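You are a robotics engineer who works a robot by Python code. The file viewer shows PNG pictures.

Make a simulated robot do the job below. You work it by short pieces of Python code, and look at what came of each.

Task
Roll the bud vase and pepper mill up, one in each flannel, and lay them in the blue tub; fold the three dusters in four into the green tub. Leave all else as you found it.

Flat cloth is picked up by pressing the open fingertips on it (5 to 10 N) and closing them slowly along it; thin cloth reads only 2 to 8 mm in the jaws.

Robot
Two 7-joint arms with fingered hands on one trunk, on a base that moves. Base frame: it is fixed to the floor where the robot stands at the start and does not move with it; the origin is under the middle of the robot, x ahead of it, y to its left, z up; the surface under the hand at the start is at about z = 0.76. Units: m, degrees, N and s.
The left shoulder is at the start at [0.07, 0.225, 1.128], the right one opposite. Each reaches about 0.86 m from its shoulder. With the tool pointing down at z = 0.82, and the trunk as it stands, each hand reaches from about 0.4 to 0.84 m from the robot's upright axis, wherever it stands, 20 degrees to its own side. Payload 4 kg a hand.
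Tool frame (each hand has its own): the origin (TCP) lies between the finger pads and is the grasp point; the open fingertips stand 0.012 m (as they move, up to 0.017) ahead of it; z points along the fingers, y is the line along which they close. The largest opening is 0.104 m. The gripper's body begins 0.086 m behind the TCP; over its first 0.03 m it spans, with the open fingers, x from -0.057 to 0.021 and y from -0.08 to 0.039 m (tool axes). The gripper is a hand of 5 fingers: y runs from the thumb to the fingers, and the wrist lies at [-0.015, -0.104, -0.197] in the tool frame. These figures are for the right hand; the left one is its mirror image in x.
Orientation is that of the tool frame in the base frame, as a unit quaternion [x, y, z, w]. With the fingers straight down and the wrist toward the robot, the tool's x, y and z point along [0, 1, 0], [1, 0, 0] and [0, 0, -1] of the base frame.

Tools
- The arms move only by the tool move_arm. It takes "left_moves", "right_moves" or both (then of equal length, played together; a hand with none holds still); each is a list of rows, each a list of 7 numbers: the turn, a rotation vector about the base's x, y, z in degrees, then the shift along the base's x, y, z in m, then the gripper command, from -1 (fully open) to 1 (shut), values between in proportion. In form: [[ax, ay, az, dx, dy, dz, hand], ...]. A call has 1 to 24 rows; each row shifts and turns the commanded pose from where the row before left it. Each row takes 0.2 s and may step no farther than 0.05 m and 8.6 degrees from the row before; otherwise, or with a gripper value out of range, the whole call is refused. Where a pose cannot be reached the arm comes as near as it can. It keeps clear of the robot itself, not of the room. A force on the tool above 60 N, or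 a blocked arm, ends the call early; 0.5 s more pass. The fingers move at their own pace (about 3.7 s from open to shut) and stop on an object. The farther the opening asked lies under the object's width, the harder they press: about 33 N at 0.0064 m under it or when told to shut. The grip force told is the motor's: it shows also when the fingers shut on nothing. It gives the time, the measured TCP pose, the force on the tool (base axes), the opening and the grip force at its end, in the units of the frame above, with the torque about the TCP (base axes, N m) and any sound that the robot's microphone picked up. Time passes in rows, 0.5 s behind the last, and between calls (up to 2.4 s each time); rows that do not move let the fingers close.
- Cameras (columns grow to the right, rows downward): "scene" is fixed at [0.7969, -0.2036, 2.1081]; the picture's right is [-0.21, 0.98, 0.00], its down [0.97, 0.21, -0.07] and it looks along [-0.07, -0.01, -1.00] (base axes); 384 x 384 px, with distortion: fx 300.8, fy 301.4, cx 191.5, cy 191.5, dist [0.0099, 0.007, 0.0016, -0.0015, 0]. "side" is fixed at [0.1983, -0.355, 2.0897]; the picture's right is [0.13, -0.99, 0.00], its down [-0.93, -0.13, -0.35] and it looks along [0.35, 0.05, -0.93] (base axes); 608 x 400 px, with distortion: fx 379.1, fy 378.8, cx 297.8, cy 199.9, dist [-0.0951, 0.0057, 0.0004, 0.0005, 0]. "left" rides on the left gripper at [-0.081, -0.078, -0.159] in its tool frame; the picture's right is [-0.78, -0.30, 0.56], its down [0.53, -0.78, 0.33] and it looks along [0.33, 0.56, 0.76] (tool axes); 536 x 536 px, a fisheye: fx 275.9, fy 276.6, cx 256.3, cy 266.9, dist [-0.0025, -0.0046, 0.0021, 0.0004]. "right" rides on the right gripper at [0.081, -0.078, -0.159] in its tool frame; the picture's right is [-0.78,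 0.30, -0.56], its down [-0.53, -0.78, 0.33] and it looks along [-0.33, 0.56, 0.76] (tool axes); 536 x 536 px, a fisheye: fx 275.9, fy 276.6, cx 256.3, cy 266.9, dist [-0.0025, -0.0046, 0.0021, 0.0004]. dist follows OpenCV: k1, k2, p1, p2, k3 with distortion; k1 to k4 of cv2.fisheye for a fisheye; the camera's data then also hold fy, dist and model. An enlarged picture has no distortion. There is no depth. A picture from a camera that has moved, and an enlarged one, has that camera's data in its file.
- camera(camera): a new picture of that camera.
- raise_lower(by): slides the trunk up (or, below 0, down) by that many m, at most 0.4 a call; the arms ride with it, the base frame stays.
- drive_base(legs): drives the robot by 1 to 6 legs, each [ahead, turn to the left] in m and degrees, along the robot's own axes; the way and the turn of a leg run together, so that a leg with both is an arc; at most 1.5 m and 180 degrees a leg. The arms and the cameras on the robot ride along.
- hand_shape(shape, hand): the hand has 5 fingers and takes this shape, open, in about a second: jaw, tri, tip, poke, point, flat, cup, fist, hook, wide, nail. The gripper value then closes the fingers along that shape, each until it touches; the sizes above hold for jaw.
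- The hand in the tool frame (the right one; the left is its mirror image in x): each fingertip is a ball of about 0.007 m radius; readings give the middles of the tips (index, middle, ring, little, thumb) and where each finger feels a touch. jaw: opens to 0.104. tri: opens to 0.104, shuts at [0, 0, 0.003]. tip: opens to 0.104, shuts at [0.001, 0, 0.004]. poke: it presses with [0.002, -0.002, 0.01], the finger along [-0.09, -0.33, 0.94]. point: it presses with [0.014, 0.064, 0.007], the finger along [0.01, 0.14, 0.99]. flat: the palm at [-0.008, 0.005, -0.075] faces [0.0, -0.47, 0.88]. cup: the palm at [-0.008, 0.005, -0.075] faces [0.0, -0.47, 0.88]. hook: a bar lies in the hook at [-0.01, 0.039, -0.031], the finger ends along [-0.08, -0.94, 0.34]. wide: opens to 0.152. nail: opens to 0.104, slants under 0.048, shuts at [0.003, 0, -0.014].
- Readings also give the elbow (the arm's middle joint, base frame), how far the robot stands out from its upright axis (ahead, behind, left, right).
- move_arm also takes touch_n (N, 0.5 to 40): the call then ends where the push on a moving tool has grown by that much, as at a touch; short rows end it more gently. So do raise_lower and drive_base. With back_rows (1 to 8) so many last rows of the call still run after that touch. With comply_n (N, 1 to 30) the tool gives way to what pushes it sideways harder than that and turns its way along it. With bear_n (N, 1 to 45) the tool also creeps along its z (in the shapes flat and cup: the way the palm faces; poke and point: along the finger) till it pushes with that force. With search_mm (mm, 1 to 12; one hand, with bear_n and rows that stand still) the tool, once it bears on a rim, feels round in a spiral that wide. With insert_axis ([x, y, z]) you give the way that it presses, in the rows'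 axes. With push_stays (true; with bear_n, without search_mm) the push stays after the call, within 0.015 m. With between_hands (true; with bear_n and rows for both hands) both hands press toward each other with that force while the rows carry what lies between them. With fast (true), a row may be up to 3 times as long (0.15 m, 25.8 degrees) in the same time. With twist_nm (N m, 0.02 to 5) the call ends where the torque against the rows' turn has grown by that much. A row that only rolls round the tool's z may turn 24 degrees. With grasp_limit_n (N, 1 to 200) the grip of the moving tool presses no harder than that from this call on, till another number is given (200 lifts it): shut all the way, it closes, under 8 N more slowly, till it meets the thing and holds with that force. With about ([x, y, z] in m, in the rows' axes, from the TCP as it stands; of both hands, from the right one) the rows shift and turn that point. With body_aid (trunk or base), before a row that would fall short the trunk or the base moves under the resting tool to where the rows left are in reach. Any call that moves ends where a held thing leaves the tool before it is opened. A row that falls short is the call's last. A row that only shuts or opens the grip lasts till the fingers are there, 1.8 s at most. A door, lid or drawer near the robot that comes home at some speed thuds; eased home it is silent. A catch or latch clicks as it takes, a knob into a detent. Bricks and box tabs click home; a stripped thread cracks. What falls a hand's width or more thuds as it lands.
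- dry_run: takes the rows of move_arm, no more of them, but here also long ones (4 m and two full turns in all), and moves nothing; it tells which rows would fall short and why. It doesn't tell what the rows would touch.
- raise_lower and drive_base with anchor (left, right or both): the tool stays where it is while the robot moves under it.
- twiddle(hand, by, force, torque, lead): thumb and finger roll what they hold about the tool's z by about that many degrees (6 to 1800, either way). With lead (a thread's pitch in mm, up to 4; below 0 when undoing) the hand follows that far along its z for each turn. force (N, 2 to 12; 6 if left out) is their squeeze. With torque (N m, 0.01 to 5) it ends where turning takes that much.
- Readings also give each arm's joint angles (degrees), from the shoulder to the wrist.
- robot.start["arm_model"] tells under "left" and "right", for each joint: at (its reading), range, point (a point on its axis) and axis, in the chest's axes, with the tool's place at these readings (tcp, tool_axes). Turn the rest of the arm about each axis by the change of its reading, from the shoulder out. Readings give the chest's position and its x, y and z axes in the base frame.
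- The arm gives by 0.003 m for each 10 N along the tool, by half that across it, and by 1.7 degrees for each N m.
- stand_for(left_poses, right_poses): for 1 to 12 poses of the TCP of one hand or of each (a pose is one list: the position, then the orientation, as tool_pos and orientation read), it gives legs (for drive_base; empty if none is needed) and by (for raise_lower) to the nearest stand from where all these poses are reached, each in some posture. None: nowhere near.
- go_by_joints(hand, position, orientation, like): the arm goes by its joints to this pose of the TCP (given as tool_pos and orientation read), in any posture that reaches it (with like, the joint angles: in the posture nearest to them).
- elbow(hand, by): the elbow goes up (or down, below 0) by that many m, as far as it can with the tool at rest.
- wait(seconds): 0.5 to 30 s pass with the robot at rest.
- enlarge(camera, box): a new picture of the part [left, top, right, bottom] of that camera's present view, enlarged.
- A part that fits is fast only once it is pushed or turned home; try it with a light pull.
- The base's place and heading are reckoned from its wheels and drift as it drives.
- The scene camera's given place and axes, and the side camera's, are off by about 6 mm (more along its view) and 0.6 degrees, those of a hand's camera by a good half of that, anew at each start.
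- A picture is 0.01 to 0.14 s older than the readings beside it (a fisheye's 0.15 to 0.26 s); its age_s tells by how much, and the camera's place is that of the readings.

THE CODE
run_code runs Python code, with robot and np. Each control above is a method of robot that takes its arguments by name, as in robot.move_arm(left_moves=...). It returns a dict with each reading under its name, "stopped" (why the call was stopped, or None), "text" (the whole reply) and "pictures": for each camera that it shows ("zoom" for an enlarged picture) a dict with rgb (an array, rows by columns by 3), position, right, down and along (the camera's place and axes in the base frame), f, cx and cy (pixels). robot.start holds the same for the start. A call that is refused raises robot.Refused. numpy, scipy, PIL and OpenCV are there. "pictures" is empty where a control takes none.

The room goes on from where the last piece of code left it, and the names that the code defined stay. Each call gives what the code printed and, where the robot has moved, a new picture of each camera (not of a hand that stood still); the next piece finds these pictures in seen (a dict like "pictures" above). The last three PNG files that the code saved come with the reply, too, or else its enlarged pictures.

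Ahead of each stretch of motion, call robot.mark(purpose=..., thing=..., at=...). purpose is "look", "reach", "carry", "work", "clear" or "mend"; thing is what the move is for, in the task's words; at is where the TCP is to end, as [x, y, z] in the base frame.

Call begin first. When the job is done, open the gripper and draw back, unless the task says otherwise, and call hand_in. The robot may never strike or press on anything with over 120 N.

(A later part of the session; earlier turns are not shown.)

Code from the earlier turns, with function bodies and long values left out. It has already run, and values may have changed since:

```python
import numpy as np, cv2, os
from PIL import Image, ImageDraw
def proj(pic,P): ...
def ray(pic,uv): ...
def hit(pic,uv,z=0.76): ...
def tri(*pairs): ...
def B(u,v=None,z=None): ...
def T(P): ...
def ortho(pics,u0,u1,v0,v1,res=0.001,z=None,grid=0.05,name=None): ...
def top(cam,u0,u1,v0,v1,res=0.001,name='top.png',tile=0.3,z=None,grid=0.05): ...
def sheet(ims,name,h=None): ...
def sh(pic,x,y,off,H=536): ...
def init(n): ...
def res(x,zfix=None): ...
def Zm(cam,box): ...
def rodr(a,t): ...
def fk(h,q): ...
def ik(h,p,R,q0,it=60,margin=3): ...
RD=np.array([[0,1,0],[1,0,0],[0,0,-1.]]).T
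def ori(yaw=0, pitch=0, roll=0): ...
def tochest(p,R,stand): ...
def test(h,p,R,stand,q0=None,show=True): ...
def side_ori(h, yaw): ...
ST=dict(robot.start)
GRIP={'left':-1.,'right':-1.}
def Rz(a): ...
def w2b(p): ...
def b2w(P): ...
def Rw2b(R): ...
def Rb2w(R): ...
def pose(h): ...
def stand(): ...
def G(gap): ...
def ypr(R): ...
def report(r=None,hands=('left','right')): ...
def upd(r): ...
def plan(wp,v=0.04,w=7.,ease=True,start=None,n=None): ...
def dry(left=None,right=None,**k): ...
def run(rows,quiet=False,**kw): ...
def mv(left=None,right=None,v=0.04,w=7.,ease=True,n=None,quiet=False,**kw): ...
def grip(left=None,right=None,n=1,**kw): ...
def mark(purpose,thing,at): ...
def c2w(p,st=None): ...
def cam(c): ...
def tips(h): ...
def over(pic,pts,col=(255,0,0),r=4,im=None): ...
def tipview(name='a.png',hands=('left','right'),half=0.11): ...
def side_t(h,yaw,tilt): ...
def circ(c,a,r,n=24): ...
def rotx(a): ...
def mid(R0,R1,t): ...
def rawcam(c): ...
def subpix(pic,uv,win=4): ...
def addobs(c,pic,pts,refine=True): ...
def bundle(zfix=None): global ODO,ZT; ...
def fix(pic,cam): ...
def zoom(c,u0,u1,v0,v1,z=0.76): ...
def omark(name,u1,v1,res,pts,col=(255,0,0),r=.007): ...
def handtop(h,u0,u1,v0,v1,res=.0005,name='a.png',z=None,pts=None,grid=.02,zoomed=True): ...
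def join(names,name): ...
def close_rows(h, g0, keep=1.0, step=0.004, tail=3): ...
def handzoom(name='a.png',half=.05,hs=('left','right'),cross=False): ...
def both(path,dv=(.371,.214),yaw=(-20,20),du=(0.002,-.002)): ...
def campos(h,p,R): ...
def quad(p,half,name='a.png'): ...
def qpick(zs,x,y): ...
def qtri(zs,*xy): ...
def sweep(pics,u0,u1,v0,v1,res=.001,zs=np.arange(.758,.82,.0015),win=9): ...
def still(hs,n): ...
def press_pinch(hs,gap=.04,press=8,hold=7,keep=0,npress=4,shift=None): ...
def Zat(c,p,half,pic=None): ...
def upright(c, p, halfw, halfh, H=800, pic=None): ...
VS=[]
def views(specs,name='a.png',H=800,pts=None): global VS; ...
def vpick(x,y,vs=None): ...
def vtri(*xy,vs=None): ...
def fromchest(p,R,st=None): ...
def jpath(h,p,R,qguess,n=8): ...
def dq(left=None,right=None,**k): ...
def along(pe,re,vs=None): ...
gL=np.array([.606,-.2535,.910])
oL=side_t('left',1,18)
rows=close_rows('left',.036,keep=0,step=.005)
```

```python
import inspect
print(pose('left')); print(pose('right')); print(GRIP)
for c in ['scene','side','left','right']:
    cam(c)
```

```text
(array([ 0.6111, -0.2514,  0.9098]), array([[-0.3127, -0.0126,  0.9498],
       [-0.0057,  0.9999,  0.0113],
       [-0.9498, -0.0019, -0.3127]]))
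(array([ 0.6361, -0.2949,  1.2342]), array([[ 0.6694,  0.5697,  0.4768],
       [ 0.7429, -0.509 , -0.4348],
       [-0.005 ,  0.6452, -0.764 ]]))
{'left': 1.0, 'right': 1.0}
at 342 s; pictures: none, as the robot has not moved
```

```python
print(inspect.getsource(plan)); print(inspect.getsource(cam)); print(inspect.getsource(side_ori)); print(RD)
a=cam('side'); b=cam('scene')
def g(x): return x['rgb'] if isinstance(x,dict) and 'rgb' in x else x
print(type(a))
top('scene',0.22,1.0,-0.9,0.2,res=0.001,name='top.png')
```

```text
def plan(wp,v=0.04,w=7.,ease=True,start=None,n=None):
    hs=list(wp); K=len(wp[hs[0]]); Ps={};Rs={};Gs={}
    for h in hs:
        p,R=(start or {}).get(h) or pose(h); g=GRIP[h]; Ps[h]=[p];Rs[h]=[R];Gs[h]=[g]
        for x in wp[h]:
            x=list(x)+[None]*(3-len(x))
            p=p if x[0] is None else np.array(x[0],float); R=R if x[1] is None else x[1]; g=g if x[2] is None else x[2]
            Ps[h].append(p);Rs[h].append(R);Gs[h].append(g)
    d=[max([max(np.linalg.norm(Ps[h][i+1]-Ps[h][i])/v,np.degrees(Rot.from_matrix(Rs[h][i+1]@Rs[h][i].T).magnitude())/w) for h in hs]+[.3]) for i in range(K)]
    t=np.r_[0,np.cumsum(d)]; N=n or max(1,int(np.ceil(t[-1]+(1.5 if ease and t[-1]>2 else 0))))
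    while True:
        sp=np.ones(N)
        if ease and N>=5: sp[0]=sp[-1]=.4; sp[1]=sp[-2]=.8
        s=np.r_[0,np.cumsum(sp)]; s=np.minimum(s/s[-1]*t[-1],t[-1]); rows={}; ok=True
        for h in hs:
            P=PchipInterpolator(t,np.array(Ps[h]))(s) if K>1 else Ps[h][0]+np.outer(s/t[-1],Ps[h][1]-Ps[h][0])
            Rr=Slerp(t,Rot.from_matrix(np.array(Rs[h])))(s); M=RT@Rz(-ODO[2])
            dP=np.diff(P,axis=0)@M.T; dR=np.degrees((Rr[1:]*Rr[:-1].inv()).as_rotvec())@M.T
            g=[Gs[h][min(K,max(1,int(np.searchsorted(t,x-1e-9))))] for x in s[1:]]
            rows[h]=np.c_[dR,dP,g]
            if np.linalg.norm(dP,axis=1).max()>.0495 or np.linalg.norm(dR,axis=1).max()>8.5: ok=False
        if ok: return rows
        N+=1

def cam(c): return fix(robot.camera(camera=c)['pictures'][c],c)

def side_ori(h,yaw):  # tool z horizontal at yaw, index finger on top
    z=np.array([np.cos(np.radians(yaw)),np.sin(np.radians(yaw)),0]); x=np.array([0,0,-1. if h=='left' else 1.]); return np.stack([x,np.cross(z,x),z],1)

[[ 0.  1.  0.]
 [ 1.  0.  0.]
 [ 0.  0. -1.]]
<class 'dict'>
at 342 s; pictures: top.png
```

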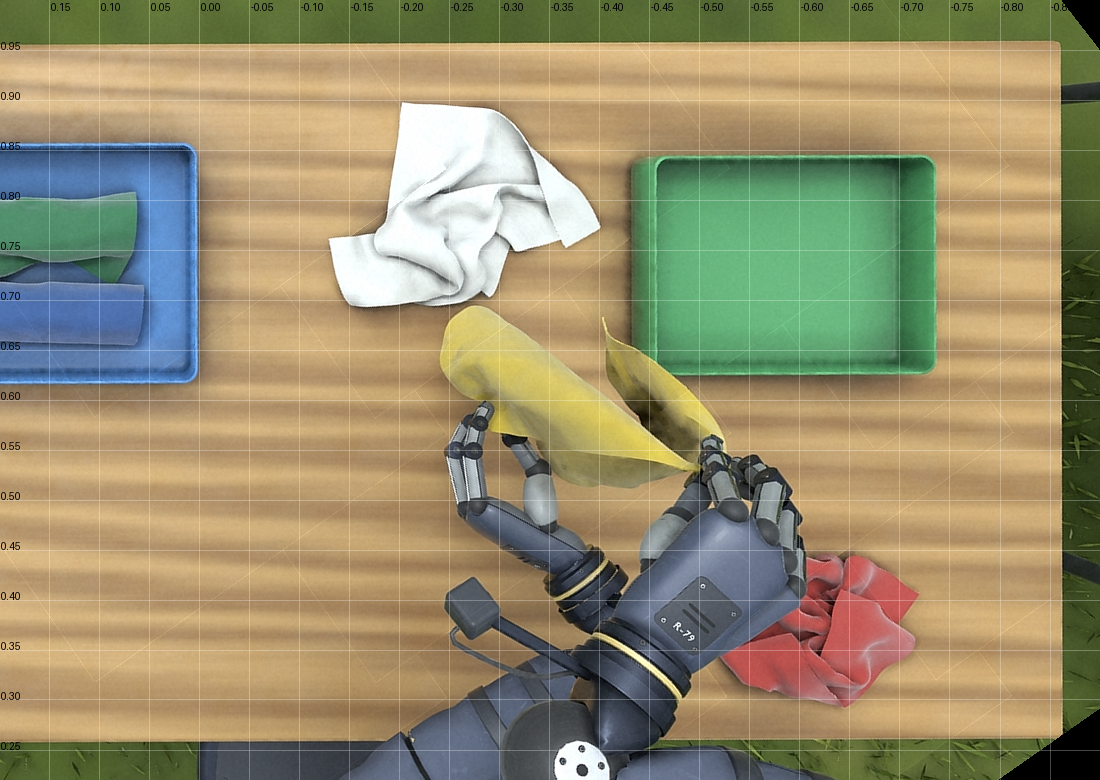

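```python
print(ST['left_fingertips']); print(ST.get('left_opening'), [k for k in ST.keys()])
L=cam('left')['rgb']; R_=cam('right')['rgb']; S=cam('side')['rgb']
Image.fromarray(np.hstack([L,R_])).save('a.png')
views([('side',(0.61,-0.27,1.0),0.2,0.3),('scene',(0.61,-0.27,1.0),0.2,0.3)],'b.png',H=700)
```

```text
[[-0.0054, 0.0119, 0.0042], [0.0106, 0.0078, 0.0013], [0.0269, 0.0058, 0.0012], [0.0415, 0.0079, -0.0129], [-0.0028, 0.0007, -0.002]]
None ['stopped', 'text', 'time_s', 'left_tool_pos', 'left_orientation', 'left_force', 'left_ft_torque', 'left_finger_gap', 'left_gripper_force', 'left_shape', 'left_fingertips', 'left_joint angles', 'left_elbow', 'right_tool_pos', 'right_orientation', 'right_force', 'right_ft_torque', 'right_finger_gap', 'right_gripper_force', 'right_shape', 'right_fingertips', 'right_joint angles', 'right_elbow', 'trunk travel left (down, up)', 'robot x, y, heading', 'stands out', 'chest position', 'chest axes', 'pictures', 'arm_model', "left joints allow a turn about the tool's z of", "right joints allow a turn about the tool's z of", 'left_mean force', 'left_touch', 'right_mean force', 'right_touch', 'stopped in row 7 (right hand)', 'stopped in row 4 (left hand)']
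[466, 466]
at 342 s; pictures: a.png, b.png
```

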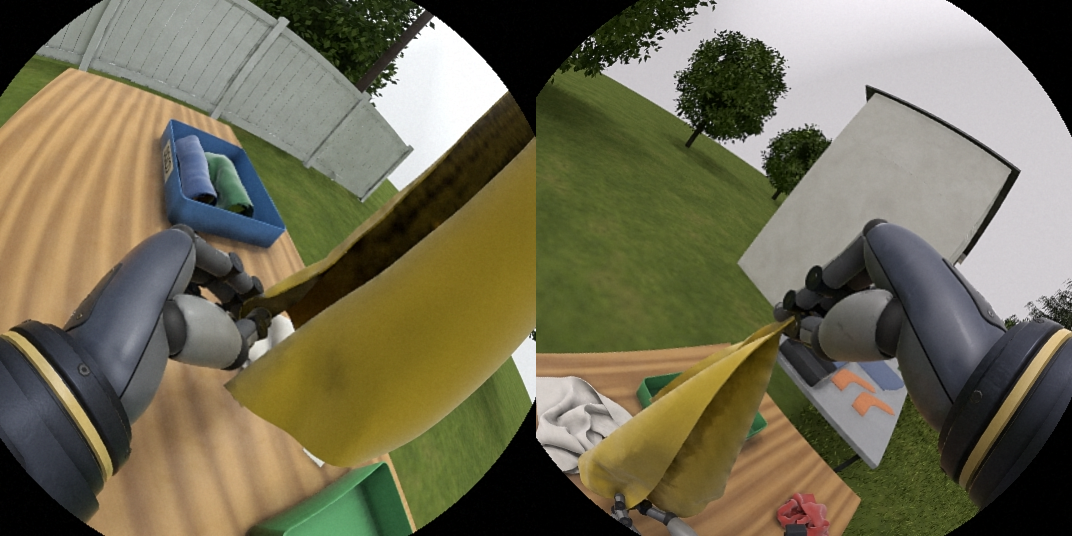

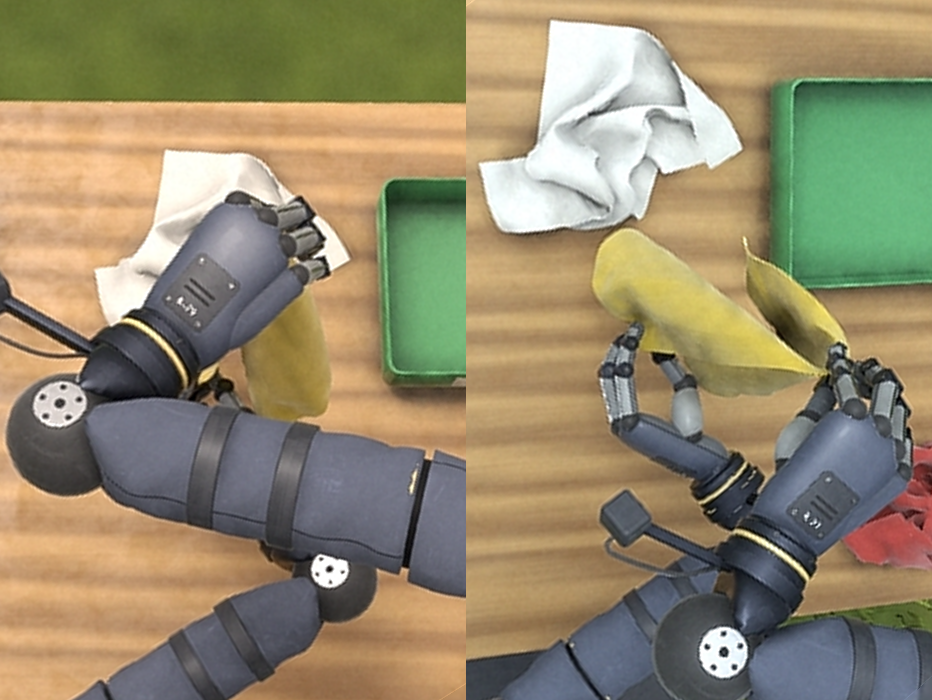

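```python
pL,RL=pose('left'); pR,RR=pose('right')
RLf=ori(0,25); RRf=ori(0,25)
def swing(uf=0.47,vm=-0.265,zf=1.07,D=0.315,RLf=RLf,RRf=RRf,K=5):
    pL,RL=pose('left'); pR,RR=pose('right')
    d0=pL-pR; D0=np.linalg.norm(d0); d1=np.array([0,1.,0]); d0/=D0
    ang=np.arccos(d0@d1); m0=(pL+pR)/2
    Ls=[];Rs=[]
    for k in range(1,K+1):
        t=k/K; d=(np.sin((1-t)*ang)*d0+np.sin(t*ang)*d1)/np.sin(ang); Dk=D0+(D-D0)*min(1,2*t)
        m=m0+(np.array([uf,vm,0])-m0)*t
        zA=pR[2]+(zf-pR[2])*max(0,(t-0.4)/0.6)**1.3
        a=m-d*Dk/2; b=m+d*Dk/2; b[2]=zA+(b[2]-a[2]); a[2]=zA
        Ls.append((b,mid(RL,RLf,t))); Rs.append((a,mid(RR,RRf,t)))
    return Ls,Rs
Ls,Rs=swing()
qL=ST['left_joint angles']; qR=ST['right_joint angles']
for l,r in zip(Ls,Rs):
    qL,_,_=test('left',l[0],l[1],stand(),qL); qR,_,_=test('right',r[0],r[1],stand(),qR)
    print('  cam dist',np.linalg.norm(campos('left',*l)-campos('right',*r)).round(3))
dq(Ls,Rs)
for u,z,pt in[(0.47,1.0,15),(0.60,0.87,5),(0.52,0.85,25),(0.45,0.785,35),(0.41,0.80,35)]:
    qL,_,_=test('left',(u,-0.107,z),ori(0,pt),stand(),qL); qR,_,_=test('right',(u,-0.422,z),ori(0,pt),stand(),qR)
```

```text
left [ 0.582 -0.206  0.94 ] err 0.000 mar 22 [ 10.  -1. -38. 102. -65. -75. 128.] elbow [0.14 0.21 0.91] wrist [0.37 0.02 0.99]
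right [ 0.604 -0.337  1.234] err 0.000 mar 12 [ 128.    3. -115.   94.   62. -103.  115.] elbow [ 0.33 -0.22  1.43] wrist [0.42 0.06 1.33]
  cam dist 0.278
left [ 0.553 -0.167  0.994] err 0.000 mar 22 [  7.   7. -33. 122. -49. -72.  95.] elbow [0.12 0.25 0.9 ] wrist [0.34 0.09 1.06]
right [ 0.571 -0.373  1.234] err 0.000 mar 15 [ 131.   15. -112.  111.   60. -100.  114.] elbow [ 0.32 -0.29  1.43] wrist [ 0.38 -0.    1.34]
  cam dist 0.212
left [ 0.525 -0.136  1.024] err 0.000 mar 9 [  7.  14. -26. 135. -30. -76.  67.] elbow [0.13 0.29 0.91] wrist [0.32 0.15 1.11]
right [ 0.538 -0.4    1.195] err 0.000 mar 16 [ 126.   26. -109.  125.   53.  -99.  113.] elbow [ 0.32 -0.36  1.4 ] wrist [ 0.34 -0.06  1.31]
  cam dist 0.161
left [ 0.497 -0.116  1.048] err 0.018 mar 3 [ 12.  21. -20. 141.  -9. -85.  46.] elbow [0.15 0.34 0.93] wrist [0.31 0.19 1.15]
right [ 0.504 -0.418  1.137] err 0.000 mar 7 [ 114.   37. -105.  137.   41.  -99.  109.] elbow [ 0.33 -0.41  1.33] wrist [ 0.31 -0.1   1.26]
  cam dist 0.14
left [ 0.47  -0.108  1.07 ] err 0.066 mar 3 [ 28.  42. -28. 141.  15. -95.  49.] elbow [0.2  0.44 1.02] wrist [0.32 0.21 1.19]
right [ 0.47  -0.422  1.07 ] err 0.053 mar 3 [ 91.  45. -98. 141.  24. -99. 100.] elbow [ 0.32 -0.45  1.23] wrist [ 0.3  -0.14  1.2 ]
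  cam dist 0.153
16 rows: left hand would fall short: row 14, 15, 16 (row 14: joint 4 at its end (1 is at the shoulder); short by 0.011 m and 6.0 degrees; the last pose is in reach with the trunk moved by 0.1 m; with body_aid the robot looks for a place from which the rows are
left [ 0.47  -0.107  1.   ] err 0.000 mar 4 [ 33.  51. -43. 140.  20. -88.  59.] elbow [0.2  0.47 1.05] wrist [0.32 0.21 1.16]
right [ 0.47  -0.422  1.   ] err 0.000 mar 5 [ 77.  46. -92. 139.  23. -94.  94.] elbow [ 0.31 -0.45  1.17] wrist [ 0.31 -0.14  1.16]
left [ 0.6   -0.107  0.87 ] err 0.000 mar 44 [ 41.  38. -53. 100.  23. -68.  49.] elbow [0.25 0.42 1.03] wrist [0.48 0.2  1.06]
right [ 0.6   -0.422  0.87 ] err 0.000 mar 43 [ 60.  37. -81. 101.  25. -69.  74.] elbow [ 0.31 -0.41  1.09] wrist [ 0.47 -0.14  1.06]
left [ 0.52  -0.107  0.85 ] err 0.000 mar 26 [ 15.  45. -49. 118. -15. -57.  69.] elbow [0.15 0.45 1.  ] wrist [0.34 0.21 0.98]
right [ 0.52  -0.422  0.85 ] err 0.000 mar 27 [ 30.  40. -71. 117. -19. -73.  82.] elbow [ 0.21 -0.42  1.  ] wrist [ 0.33 -0.14  0.98]
left [ 0.45  -0.107  0.785] err 0.000 mar 31 [ -7.  41. -45. 113. -54. -46.  90.] elbow [0.05 0.43 0.97] wrist [0.25 0.21 0.89]
right [ 0.45  -0.422  0.785] err 0.000 mar 32 [  4.  36. -62. 112. -55. -64.  91.] elbow [ 0.1  -0.4   0.95] wrist [ 0.24 -0.14  0.89]
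left [ 0.41  -0.107  0.8  ] err 0.000 mar 24 [-13.  45. -45. 120. -57. -50.  91.] elbow [0.03 0.45 0.99] wrist [0.21 0.21 0.9 ]
right [ 0.41  -0.422  0.8  ] err 0.000 mar 26 [ -7.  35. -56. 118. -60. -62.  86.] elbow [ 0.05 -0.4   0.95] wrist [ 0.2  -0.13  0.9 ]
at 342 s; pictures: scene, side
```

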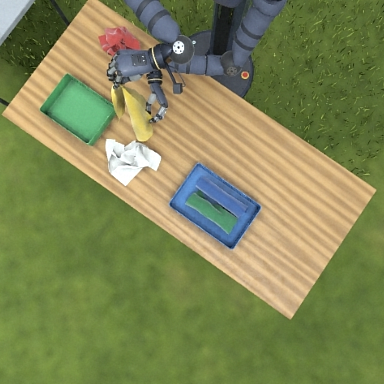

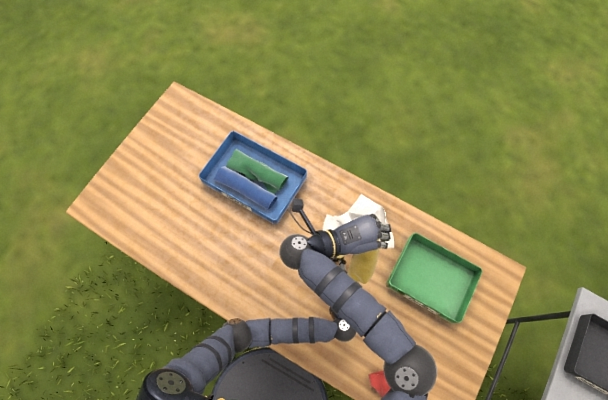

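```python
for uf,zf,pt in [(0.50,1.04,15),(0.52,1.04,15),(0.50,1.03,8),(0.48,1.03,25)]:
    Ls,Rs=swing(uf=uf,zf=zf,RLf=ori(0,pt),RRf=ori(0,pt))
    print(uf,zf,pt,[np.linalg.norm(campos('left',*l)-campos('right',*r)).round(3) for l,r in zip(Ls,Rs)],[(l[0][2].round(2),r[0][2].round(2)) for l,r in zip(Ls,Rs)])
    dq(Ls,Rs)
```

```text
0.5 1.04 15 [np.float64(0.275), np.float64(0.21), np.float64(0.162), np.float64(0.144), np.float64(0.153)] [(np.float64(0.94), np.float64(1.23)), (np.float64(0.99), np.float64(1.23)), (np.float64(1.02), np.float64(1.19)), (np.float64(1.03), np.float64(1.12)), (np.float64(1.04), np.float64(1.04))]
17 rows: every row is in reach
0.52 1.04 15 [np.float64(0.275), np.float64(0.21), np.float64(0.162), np.float64(0.144), np.float64(0.153)] [(np.float64(0.94), np.float64(1.23)), (np.float64(0.99), np.float64(1.23)), (np.float64(1.02), np.float64(1.19)), (np.float64(1.03), np.float64(1.12)), (np.float64(1.04), np.float64(1.04))]
17 rows: every row is in reach
0.5 1.03 8 [np.float64(0.274), np.float64(0.209), np.float64(0.163), np.float64(0.146), np.float64(0.153)] [(np.float64(0.94), np.float64(1.23)), (np.float64(0.99), np.float64(1.23)), (np.float64(1.01), np.float64(1.19)), (np.float64(1.02), np.float64(1.11)), (np.float64(1.03), np.float64(1.03))]
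17 rows: every row is in reach
0.48 1.03 25 [np.float64(0.278), np.float64(0.212), np.float64(0.161), np.float64(0.14), np.float64(0.153)] [(np.float64(0.94), np.float64(1.23)), (np.float64(0.99), np.float64(1.23)), (np.float64(1.01), np.float64(1.19)), (np.float64(1.02), np.float64(1.11)), (np.float64(1.03), np.float64(1.03))]
16 rows: every row is in reach
at 342 s; pictures: scene, side
```

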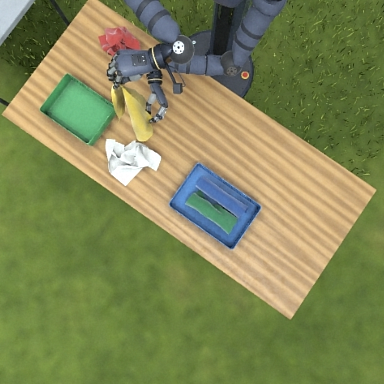

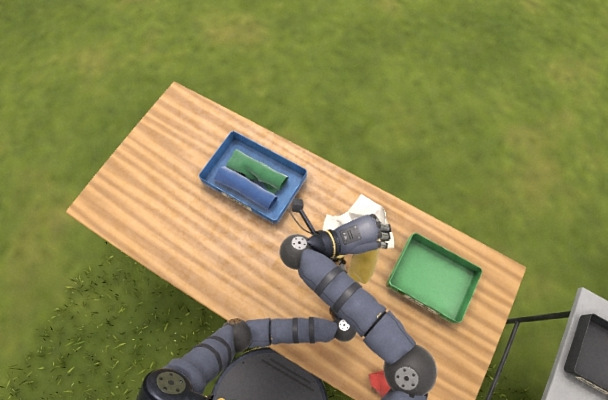

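```python
Ls,Rs=swing(uf=0.47,zf=1.025,RLf=ori(0,12),RRf=ori(0,12))
if not dq(Ls,Rs):
    Ls,Rs=swing(uf=0.49,zf=1.03,RLf=ori(0,12),RRf=ori(0,12))
if dq(Ls,Rs):
    mark('work','yellow duster',Rs[-1][0])
    r=mv(Ls,Rs,v=0.03,w=6)
```

```text
17 rows: every row is in reach
17 rows: every row is in reach
left p [ 0.4695 -0.1081  1.0245] ypr [-0.2 12.1  0.2] F [ 0.7  0.1 -0.2] gap 0.0077 gf 20.1 q [ 50.  56. -53. 140.  30. -89.  66.] elb [0.22 0.19 1.11]
right p [ 0.4696 -0.4229  1.0246] ypr [-0.4 11.8  0.2] F [ 2.1  1.2 -0.5] gap 0.0000 gf 20.2 q [ 107.   42. -116.  139.   39.  -82.  109.] elb [ 0.34 -0.73  1.3 ]
  > left joints allow a turn about the tool's z of: [250.0, -30.0]
  > right joints allow a turn about the tool's z of: [70.0, -60.0]
at 346 s; pictures: scene, right, left, side
```

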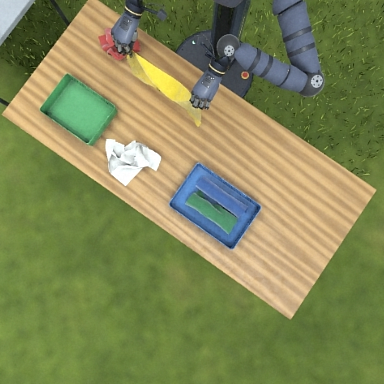

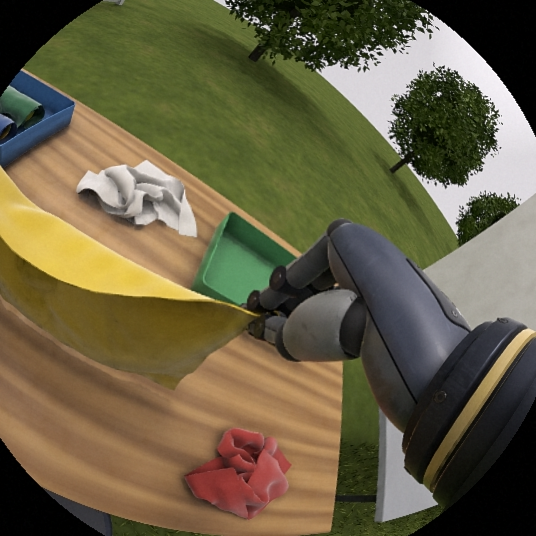

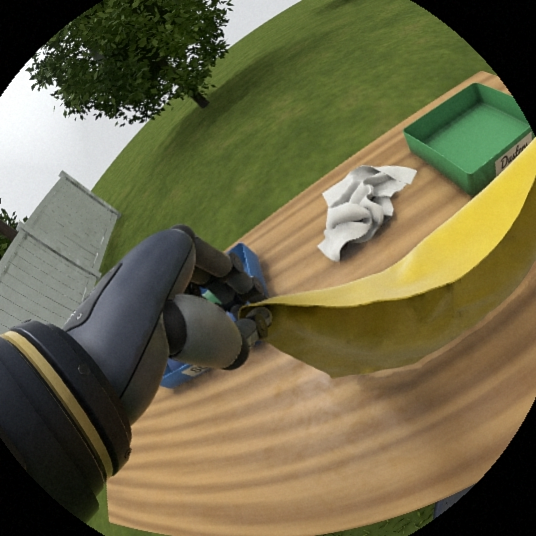

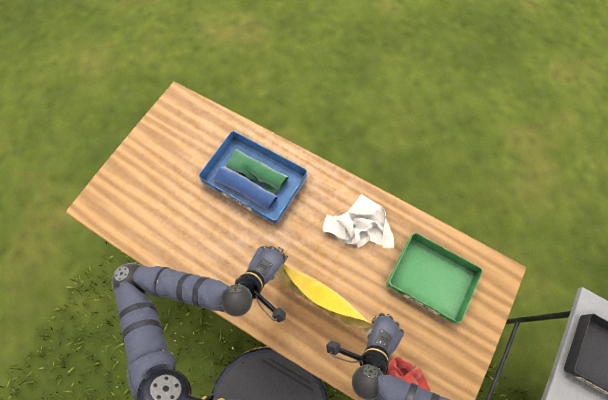

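```python
views([('scene',(0.47,-0.265,0.9),0.3,0.16)],'a.png',H=600)
vs1=VS
views([('side',(0.47,-0.265,0.9),0.3,0.16)],'b.png',H=600)
vs2=VS
```

```text
[1125]
[1125]
at 348 s; pictures: a.png, b.png
```

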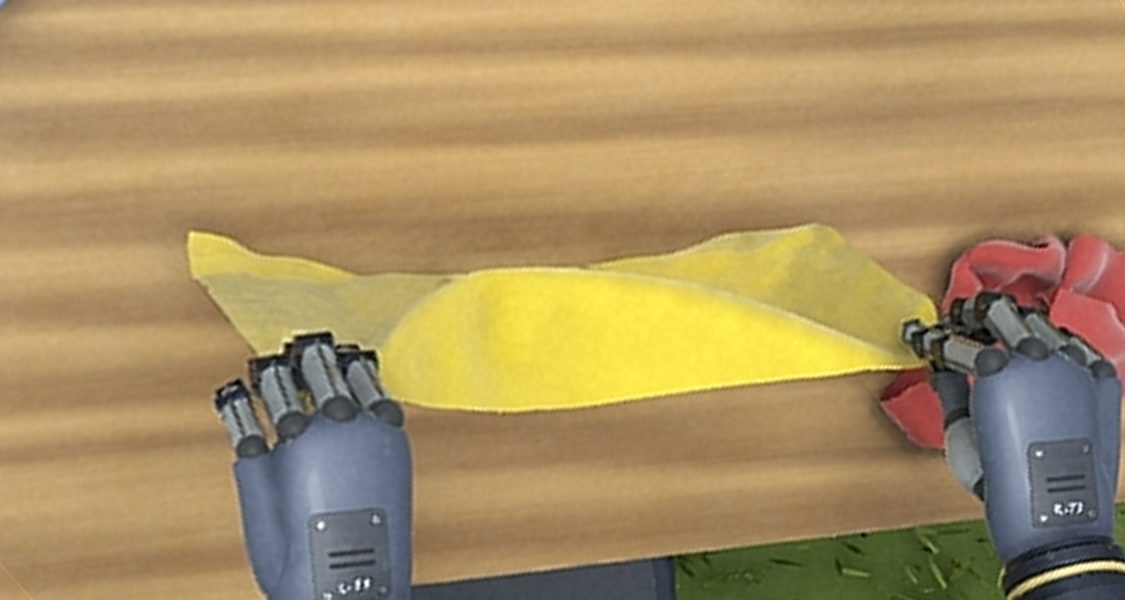

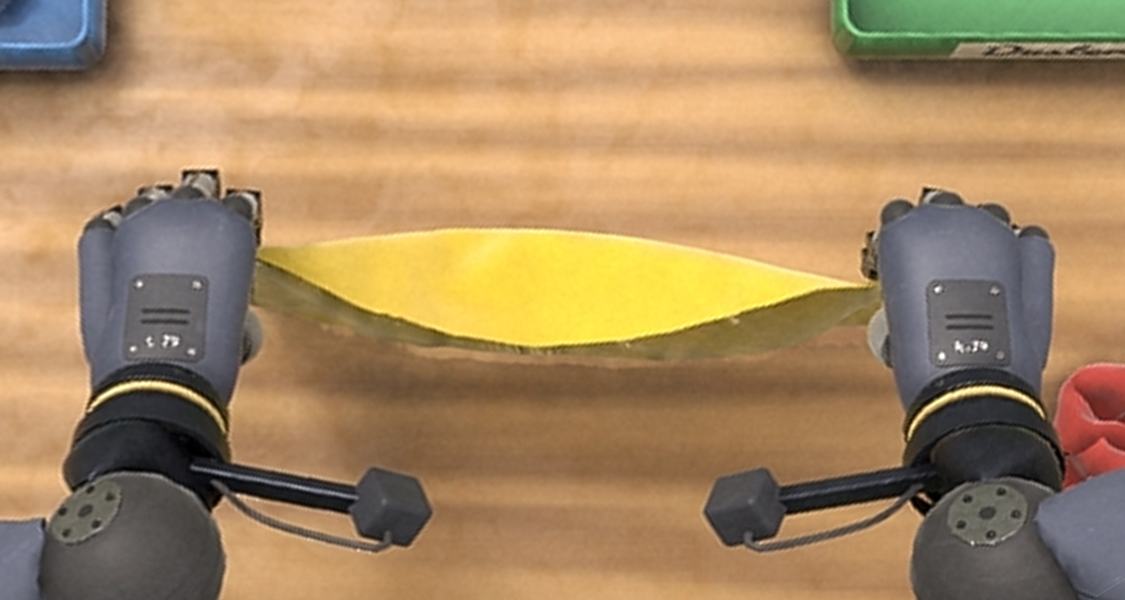

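```python
vs=[vs1[0],vs2[0]]
sc=[(400,402),(450,409),(510,412),(600,404),(700,389),(800,377),(900,368),(930,366)]
sd=[(262,260),(320,296),(400,320),(470,338),(540,346),(620,340),(700,321),(770,302),(830,288),(872,286)]
VS=vs
try:
    P=along([(x+1125,y) for x,y in sd],sc)
    print(P)
except Exception as e: print('err',e)
```

```text
(1387, 260) [ 0.4709 -0.1304  1.0659] [0.0063 0.0063]
(1445, 296) [ 0.4575 -0.1476  1.0134] [0.0006 0.0006]
(1525, 320) [ 0.4468 -0.1847  1.0006] [0.0004 0.0004]
(1595, 338) [ 0.4395 -0.2186  0.9888] [0.0002 0.0002]
(1665, 346) [ 0.4368 -0.2539  0.9832] [0.0009 0.0009]
(1745, 340) [ 0.4392 -0.2929  0.9837] [0. 0.]
(1825, 321) [ 0.4466 -0.3311  1.0003] [0.0003 0.0003]
(1895, 302) [ 0.4535 -0.3632  1.0186] [0.0006 0.0006]
(1955, 288) [ 0.4584 -0.3904  1.0345] [0.0003 0.0003]
(1997, 286) [ 0.4591 -0.4101  1.0383] [0.0001 0.0001]
[[ 0.4709 -0.1304  1.0659]
 [ 0.4575 -0.1476  1.0134]
 [ 0.4468 -0.1847  1.0006]
 [ 0.4395 -0.2186  0.9888]
 [ 0.4368 -0.2539  0.9832]
 [ 0.4392 -0.2929  0.9837]
 [ 0.4466 -0.3311  1.0003]
 [ 0.4535 -0.3632  1.0186]
 [ 0.4584 -0.3904  1.0345]
 [ 0.4591 -0.4101  1.0383]]
at 348 s; pictures: none, as the robot has not moved
```

```python
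pL,RL=pose('left'); pR,RR=pose('right')
mark('work','yellow duster',pR+[0,-0.006,0])
r=mv([(pL+[0,0.012,0],ori(0,12))],[(pR+[0,-0.006,0],ori(0,12))],n=3)
views([('scene',(0.47,-0.265,0.9),0.3,0.16)],'a.png',H=600); vs1=VS
views([('side',(0.47,-0.265,0.9),0.3,0.16)],'b.png',H=600); vs2=VS
```

```text
left p [ 0.4699 -0.0953  1.0241] ypr [ 0.  12.1  0.2] F [-3.1 -2.2 -0.8] gap 0.0077 gf 19.8 q [ 49.  58. -52. 140.  32. -86.  65.] elb [0.21 0.19 1.11]
right p [ 0.4697 -0.4278  1.0251] ypr [ 0.1 12.1 -0.3] F [ 0.3  2.  -1.2] gap 0.0000 gf 20.7 q [ 108.   43. -116.  139.   38.  -82.  108.] elb [ 0.33 -0.74  1.3 ]
  > left joints allow a turn about the tool's z of: [240.0, -30.0]
  > right joints allow a turn about the tool's z of: [70.0, -60.0]
[1125]
[1125]
at 350 s; pictures: scene, right, left, side, a.png, b.png
```

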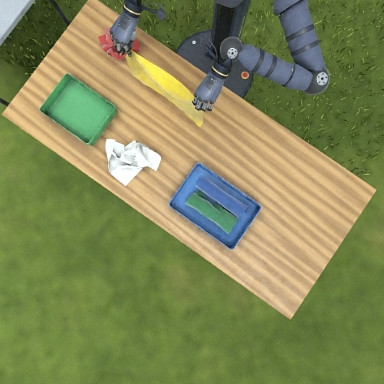

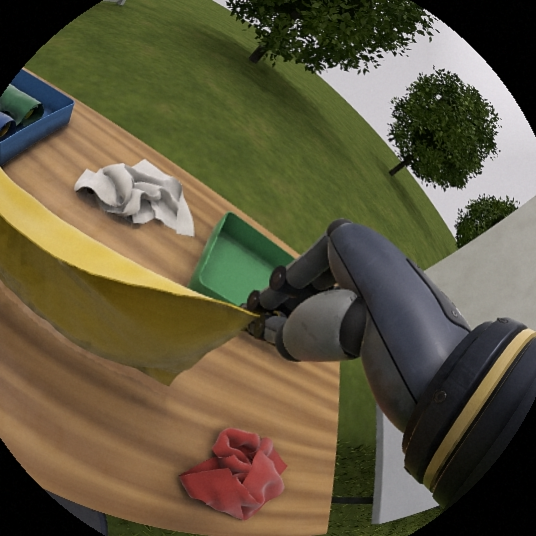

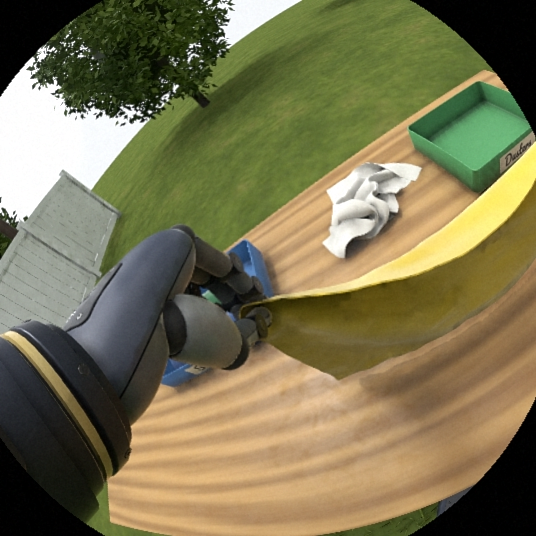

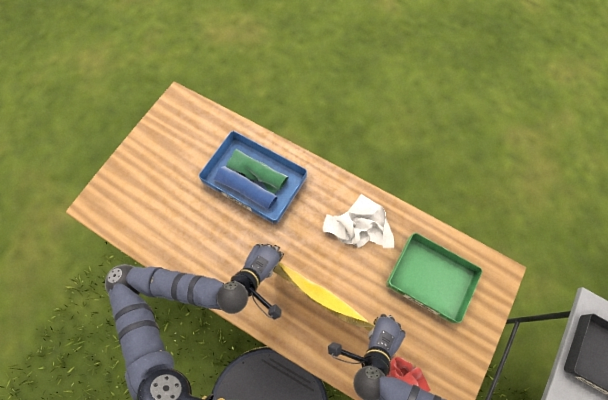

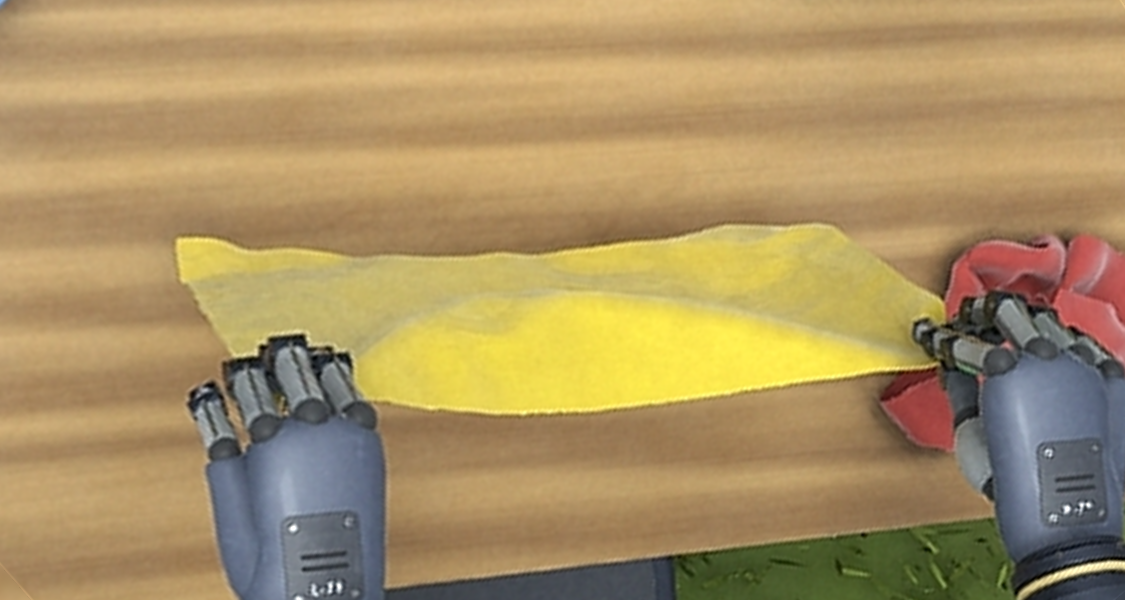

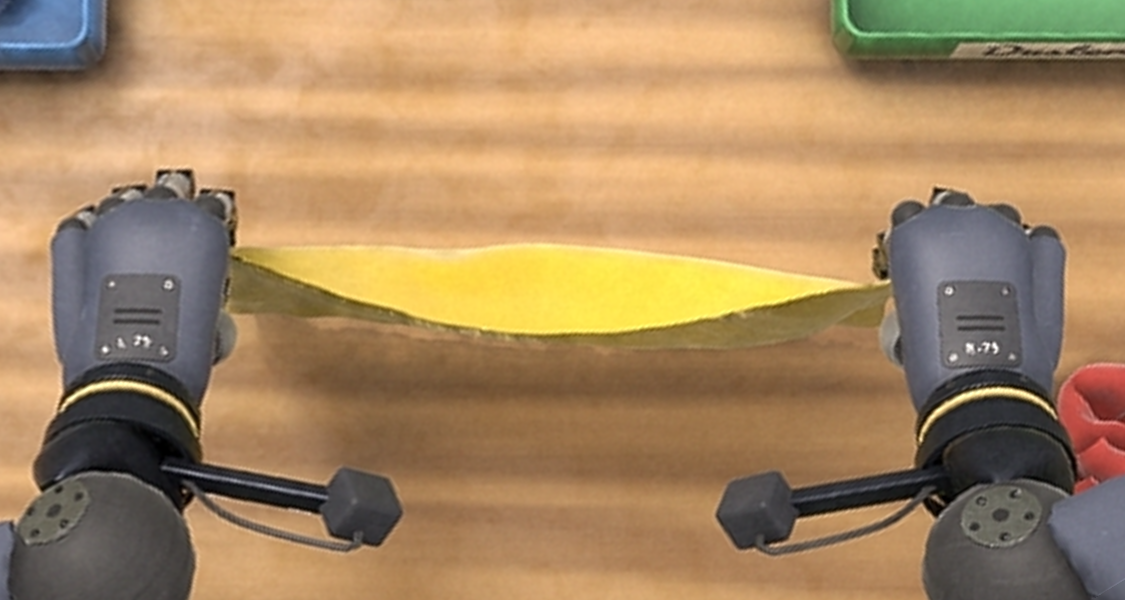

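```python
VS=[vs1[0],vs2[0]]
sc=[(380,402),(450,410),(540,414),(620,409),(700,398),(800,381),(900,369),(940,367)]
sd=[(300,284),(400,312),(480,329),(560,335),(640,329),(720,315),(800,297),(860,287)]
P=along([(x+1125,y) for x,y in sd],sc)
pL,_=pose('left'); pR,_=pose('right')
Q=np.vstack([pL,P,pR]); print('len',np.linalg.norm(np.diff(Q,axis=0),axis=1).sum())
views([('left',(0.47,-0.2,0.85),0.2,0.15),('right',(0.47,-0.33,0.85),0.2,0.15)],'a.png',H=600)
```

```text
(1425, 284) [ 0.4616 -0.1387  1.0243] [0.0001 0.0001]
(1525, 312) [ 0.4495 -0.1855  1.0121] [0.0002 0.0002]
(1605, 329) [ 0.4422 -0.2242  1.0053] [0.0001 0.0001]
(1685, 335) [ 0.4398 -0.2631  1.0019] [0.0002 0.0002]
(1765, 329) [ 0.4422 -0.3015  1.0036] [0.0004 0.0004]
(1845, 315) [ 0.4482 -0.3402  1.0135] [0.0001 0.0001]
(1925, 297) [ 0.4552 -0.3773  1.0294] [0.0004 0.0004]
(1985, 287) [ 0.4586 -0.4043  1.038 ] [0. 0.]
len 0.35058757720888045
[800, 800]
at 350 s; pictures: a.png
```

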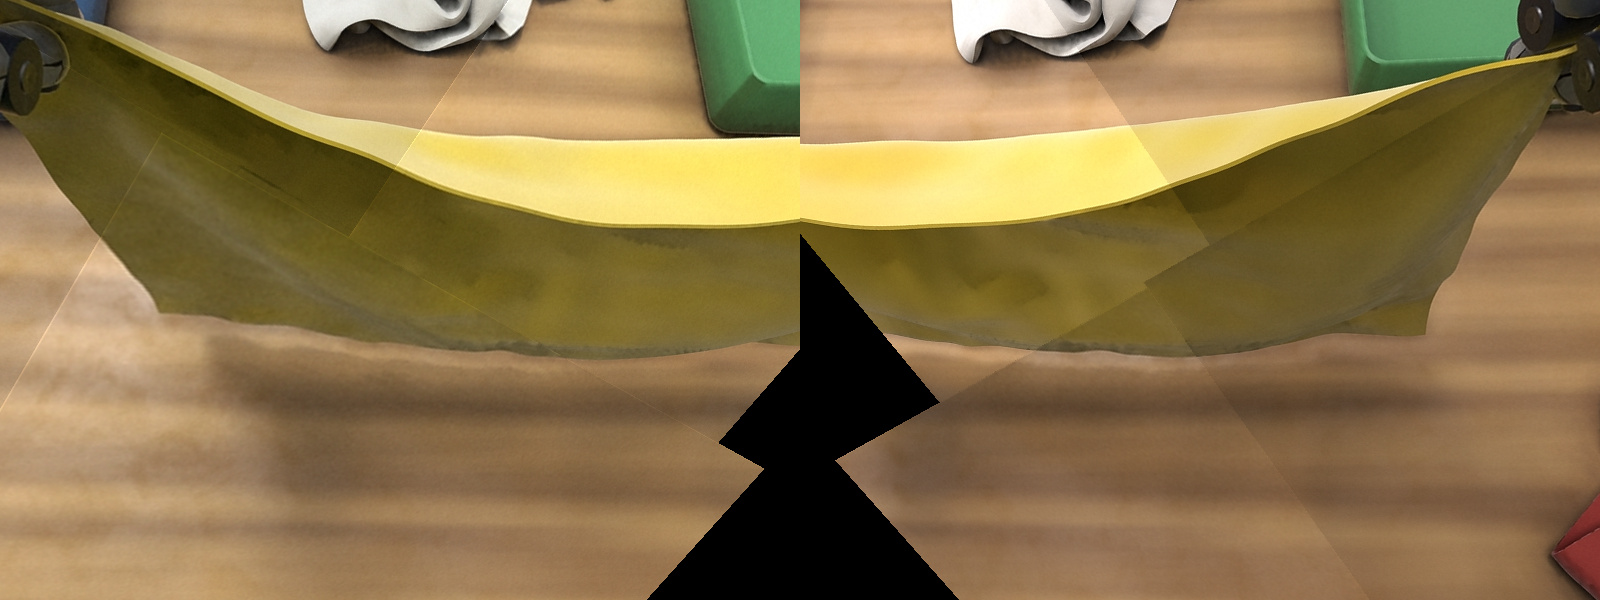

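```python
hv=VS
for a,b in [((hv[0],[160,312]),(vs1[0],[177,238])),((hv[0],[160,312]),(vs1[0],[180,280])),((hv[1],[628,335]),(vs1[0],[835,228])),((hv[1],[628,335]),(vs1[0],[880,262])),((hv[1],[628,335]),(vs2[0],[885,325])),((hv[1],[655,275]),(vs1[0],[835,228]))]:
    P,e=tri(a,b); print(np.round(T(P),4),np.round(e,4))
```

```text
[ 0.4863 -0.0713  0.7887] [0.0084 0.0084]
[ 0.4735 -0.0736  0.8145] [0.0013 0.0013]
[ 0.4689 -0.4641  0.7914] [0.0058 0.0058]
[ 0.458  -0.4592  0.8423] [0.0164 0.0164]
[ 0.4672 -0.4552  0.7956] [0.0022 0.0022]
[ 0.4827 -0.4543  0.841 ] [0.0056 0.0056]
at 350 s; pictures: none, as the robot has not moved
```

```python
vm=-0.228; D=0.342
path=[(0.50,0.997,10,-0.25),(0.56,0.958,6,-0.236),(0.62,0.912,4,-0.230),(0.665,0.872,4,vm)]
Ls=[((u,m+D/2,z),ori(0,pt)) for u,z,pt,m in path]; Rs=[((u,m-D/2,z),ori(0,pt)) for u,z,pt,m in path]
if dq(Ls,Rs):
    mark('work','yellow duster',Rs[-1][0])
    r=mv(Ls,Rs,v=0.02,w=6)
    top('side',0.35,0.8,-0.55,0.1,res=0.0007,name='a.png')
    top('scene',0.35,0.8,-0.55,0.1,res=0.0007,name='b.png')
```

```text
8 rows: every row is in reach
left p [ 0.6648 -0.0579  0.8725] ypr [-0.   3.9 -0.5] F [-1.6  0.3  0. ] gap 0.0077 gf 20.6 q [ 52.  39. -59.  82.  36. -57.  42.] elb [0.28 0.12 1.07]
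right p [ 0.6653 -0.3995  0.8723] ypr [0.1 4.1 0. ] F [0.9 0.3 0.1] gap 0.0000 gf 19.5 q [  89.   24. -120.   83.   44.  -49.   90.] elb [ 0.4  -0.64  1.21]
  > left joints allow a turn about the tool's z of: [90.0, -110.0]
  > right joints allow a turn about the tool's z of: [100.0, -30.0]
at 354 s; pictures: scene, right, left, side, a.png, b.png
```

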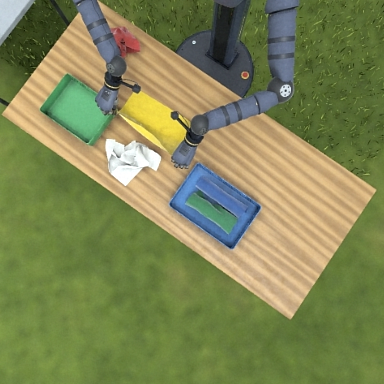

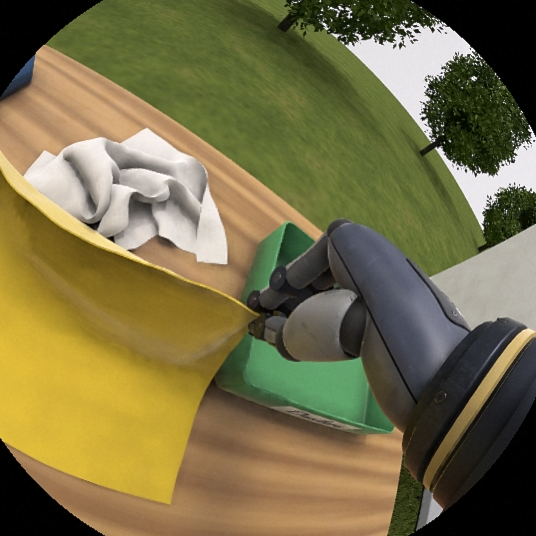

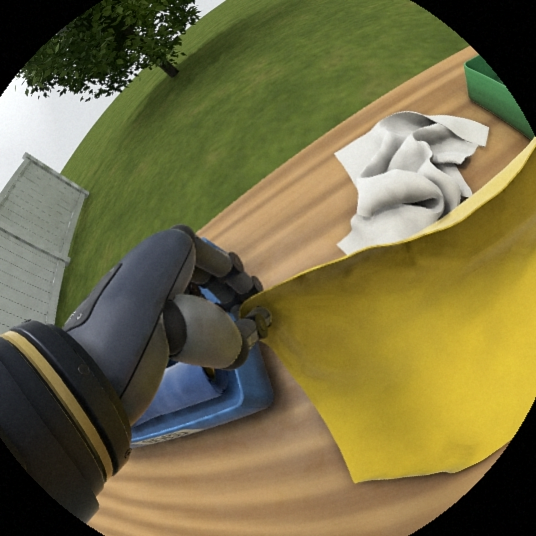

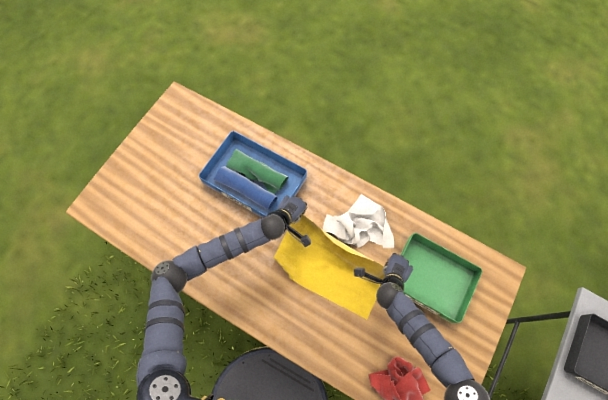

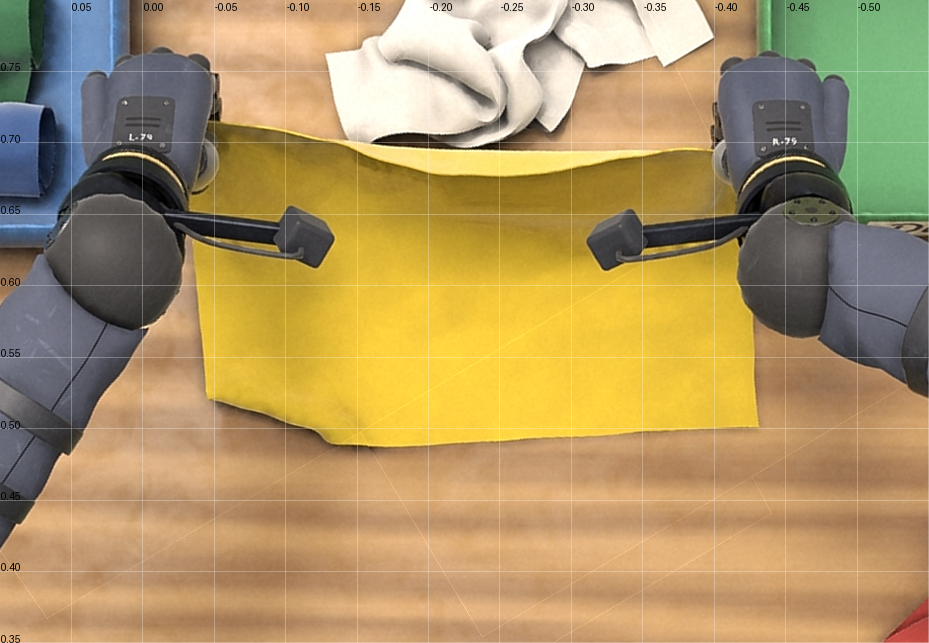

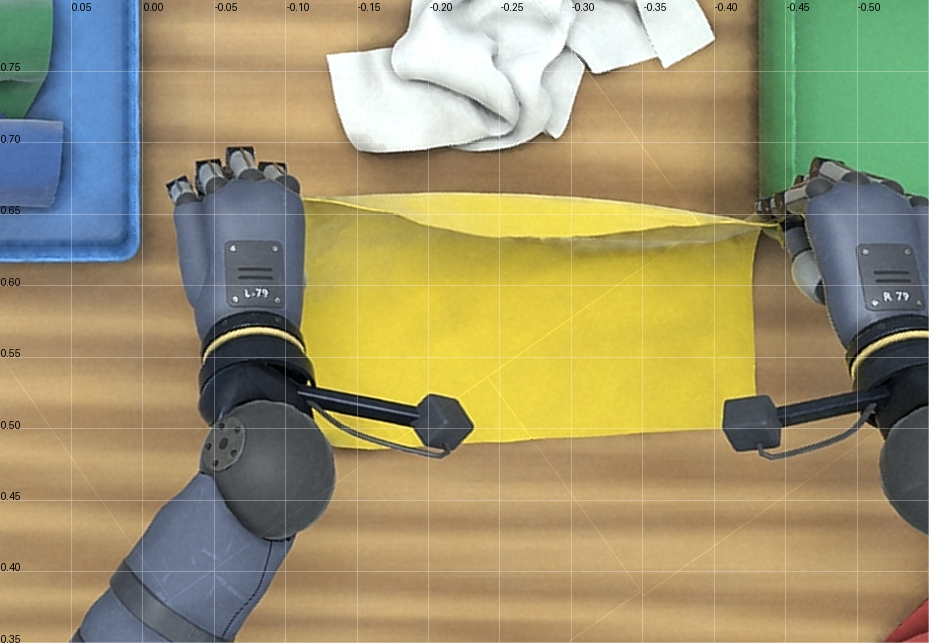

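```python
Ls=[((0.615,vm+D/2-0.001,0.935),ori(0,4)),((0.57,vm+D/2-0.002,0.995),ori(0,4))]
Rs=[((0.615,vm-D/2,0.925),ori(0,4)),((0.57,vm-D/2,0.972),ori(0,4))]
if dq(Ls,Rs):
    mark('mend','yellow duster',Rs[-1][0])
    r=mv(Ls,Rs,v=0.022,w=6)
    views([('left',(0.52,-0.08,0.79),0.1,0.08),('side',(0.52,-0.12,0.79),0.14,0.10)],'a.png',H=600)
```

```text
6 rows: every row is in reach
left p [ 0.5696 -0.0584  0.9951] ypr [0.1 3.9 0. ] F [ 0.2 -1.  -0.3] gap 0.0077 gf 20.1 q [ 55.  53. -54. 113.  43. -77.  50.] elb [0.24 0.18 1.12]
right p [ 0.5706 -0.3996  0.9718] ypr [ 0.1  4.2 -0.1] F [ 1.5  0.8 -0.7] gap 0.0000 gf 20.0 q [ 102.   34. -116.  112.   47.  -66.   96.] elb [ 0.37 -0.69  1.28]
  > left joints allow a turn about the tool's z of: [200.0, -120.0]
  > right joints allow a turn about the tool's z of: [110.0, -50.0]
[750, 840]
at 356 s; pictures: scene, right, left, side, a.png
```

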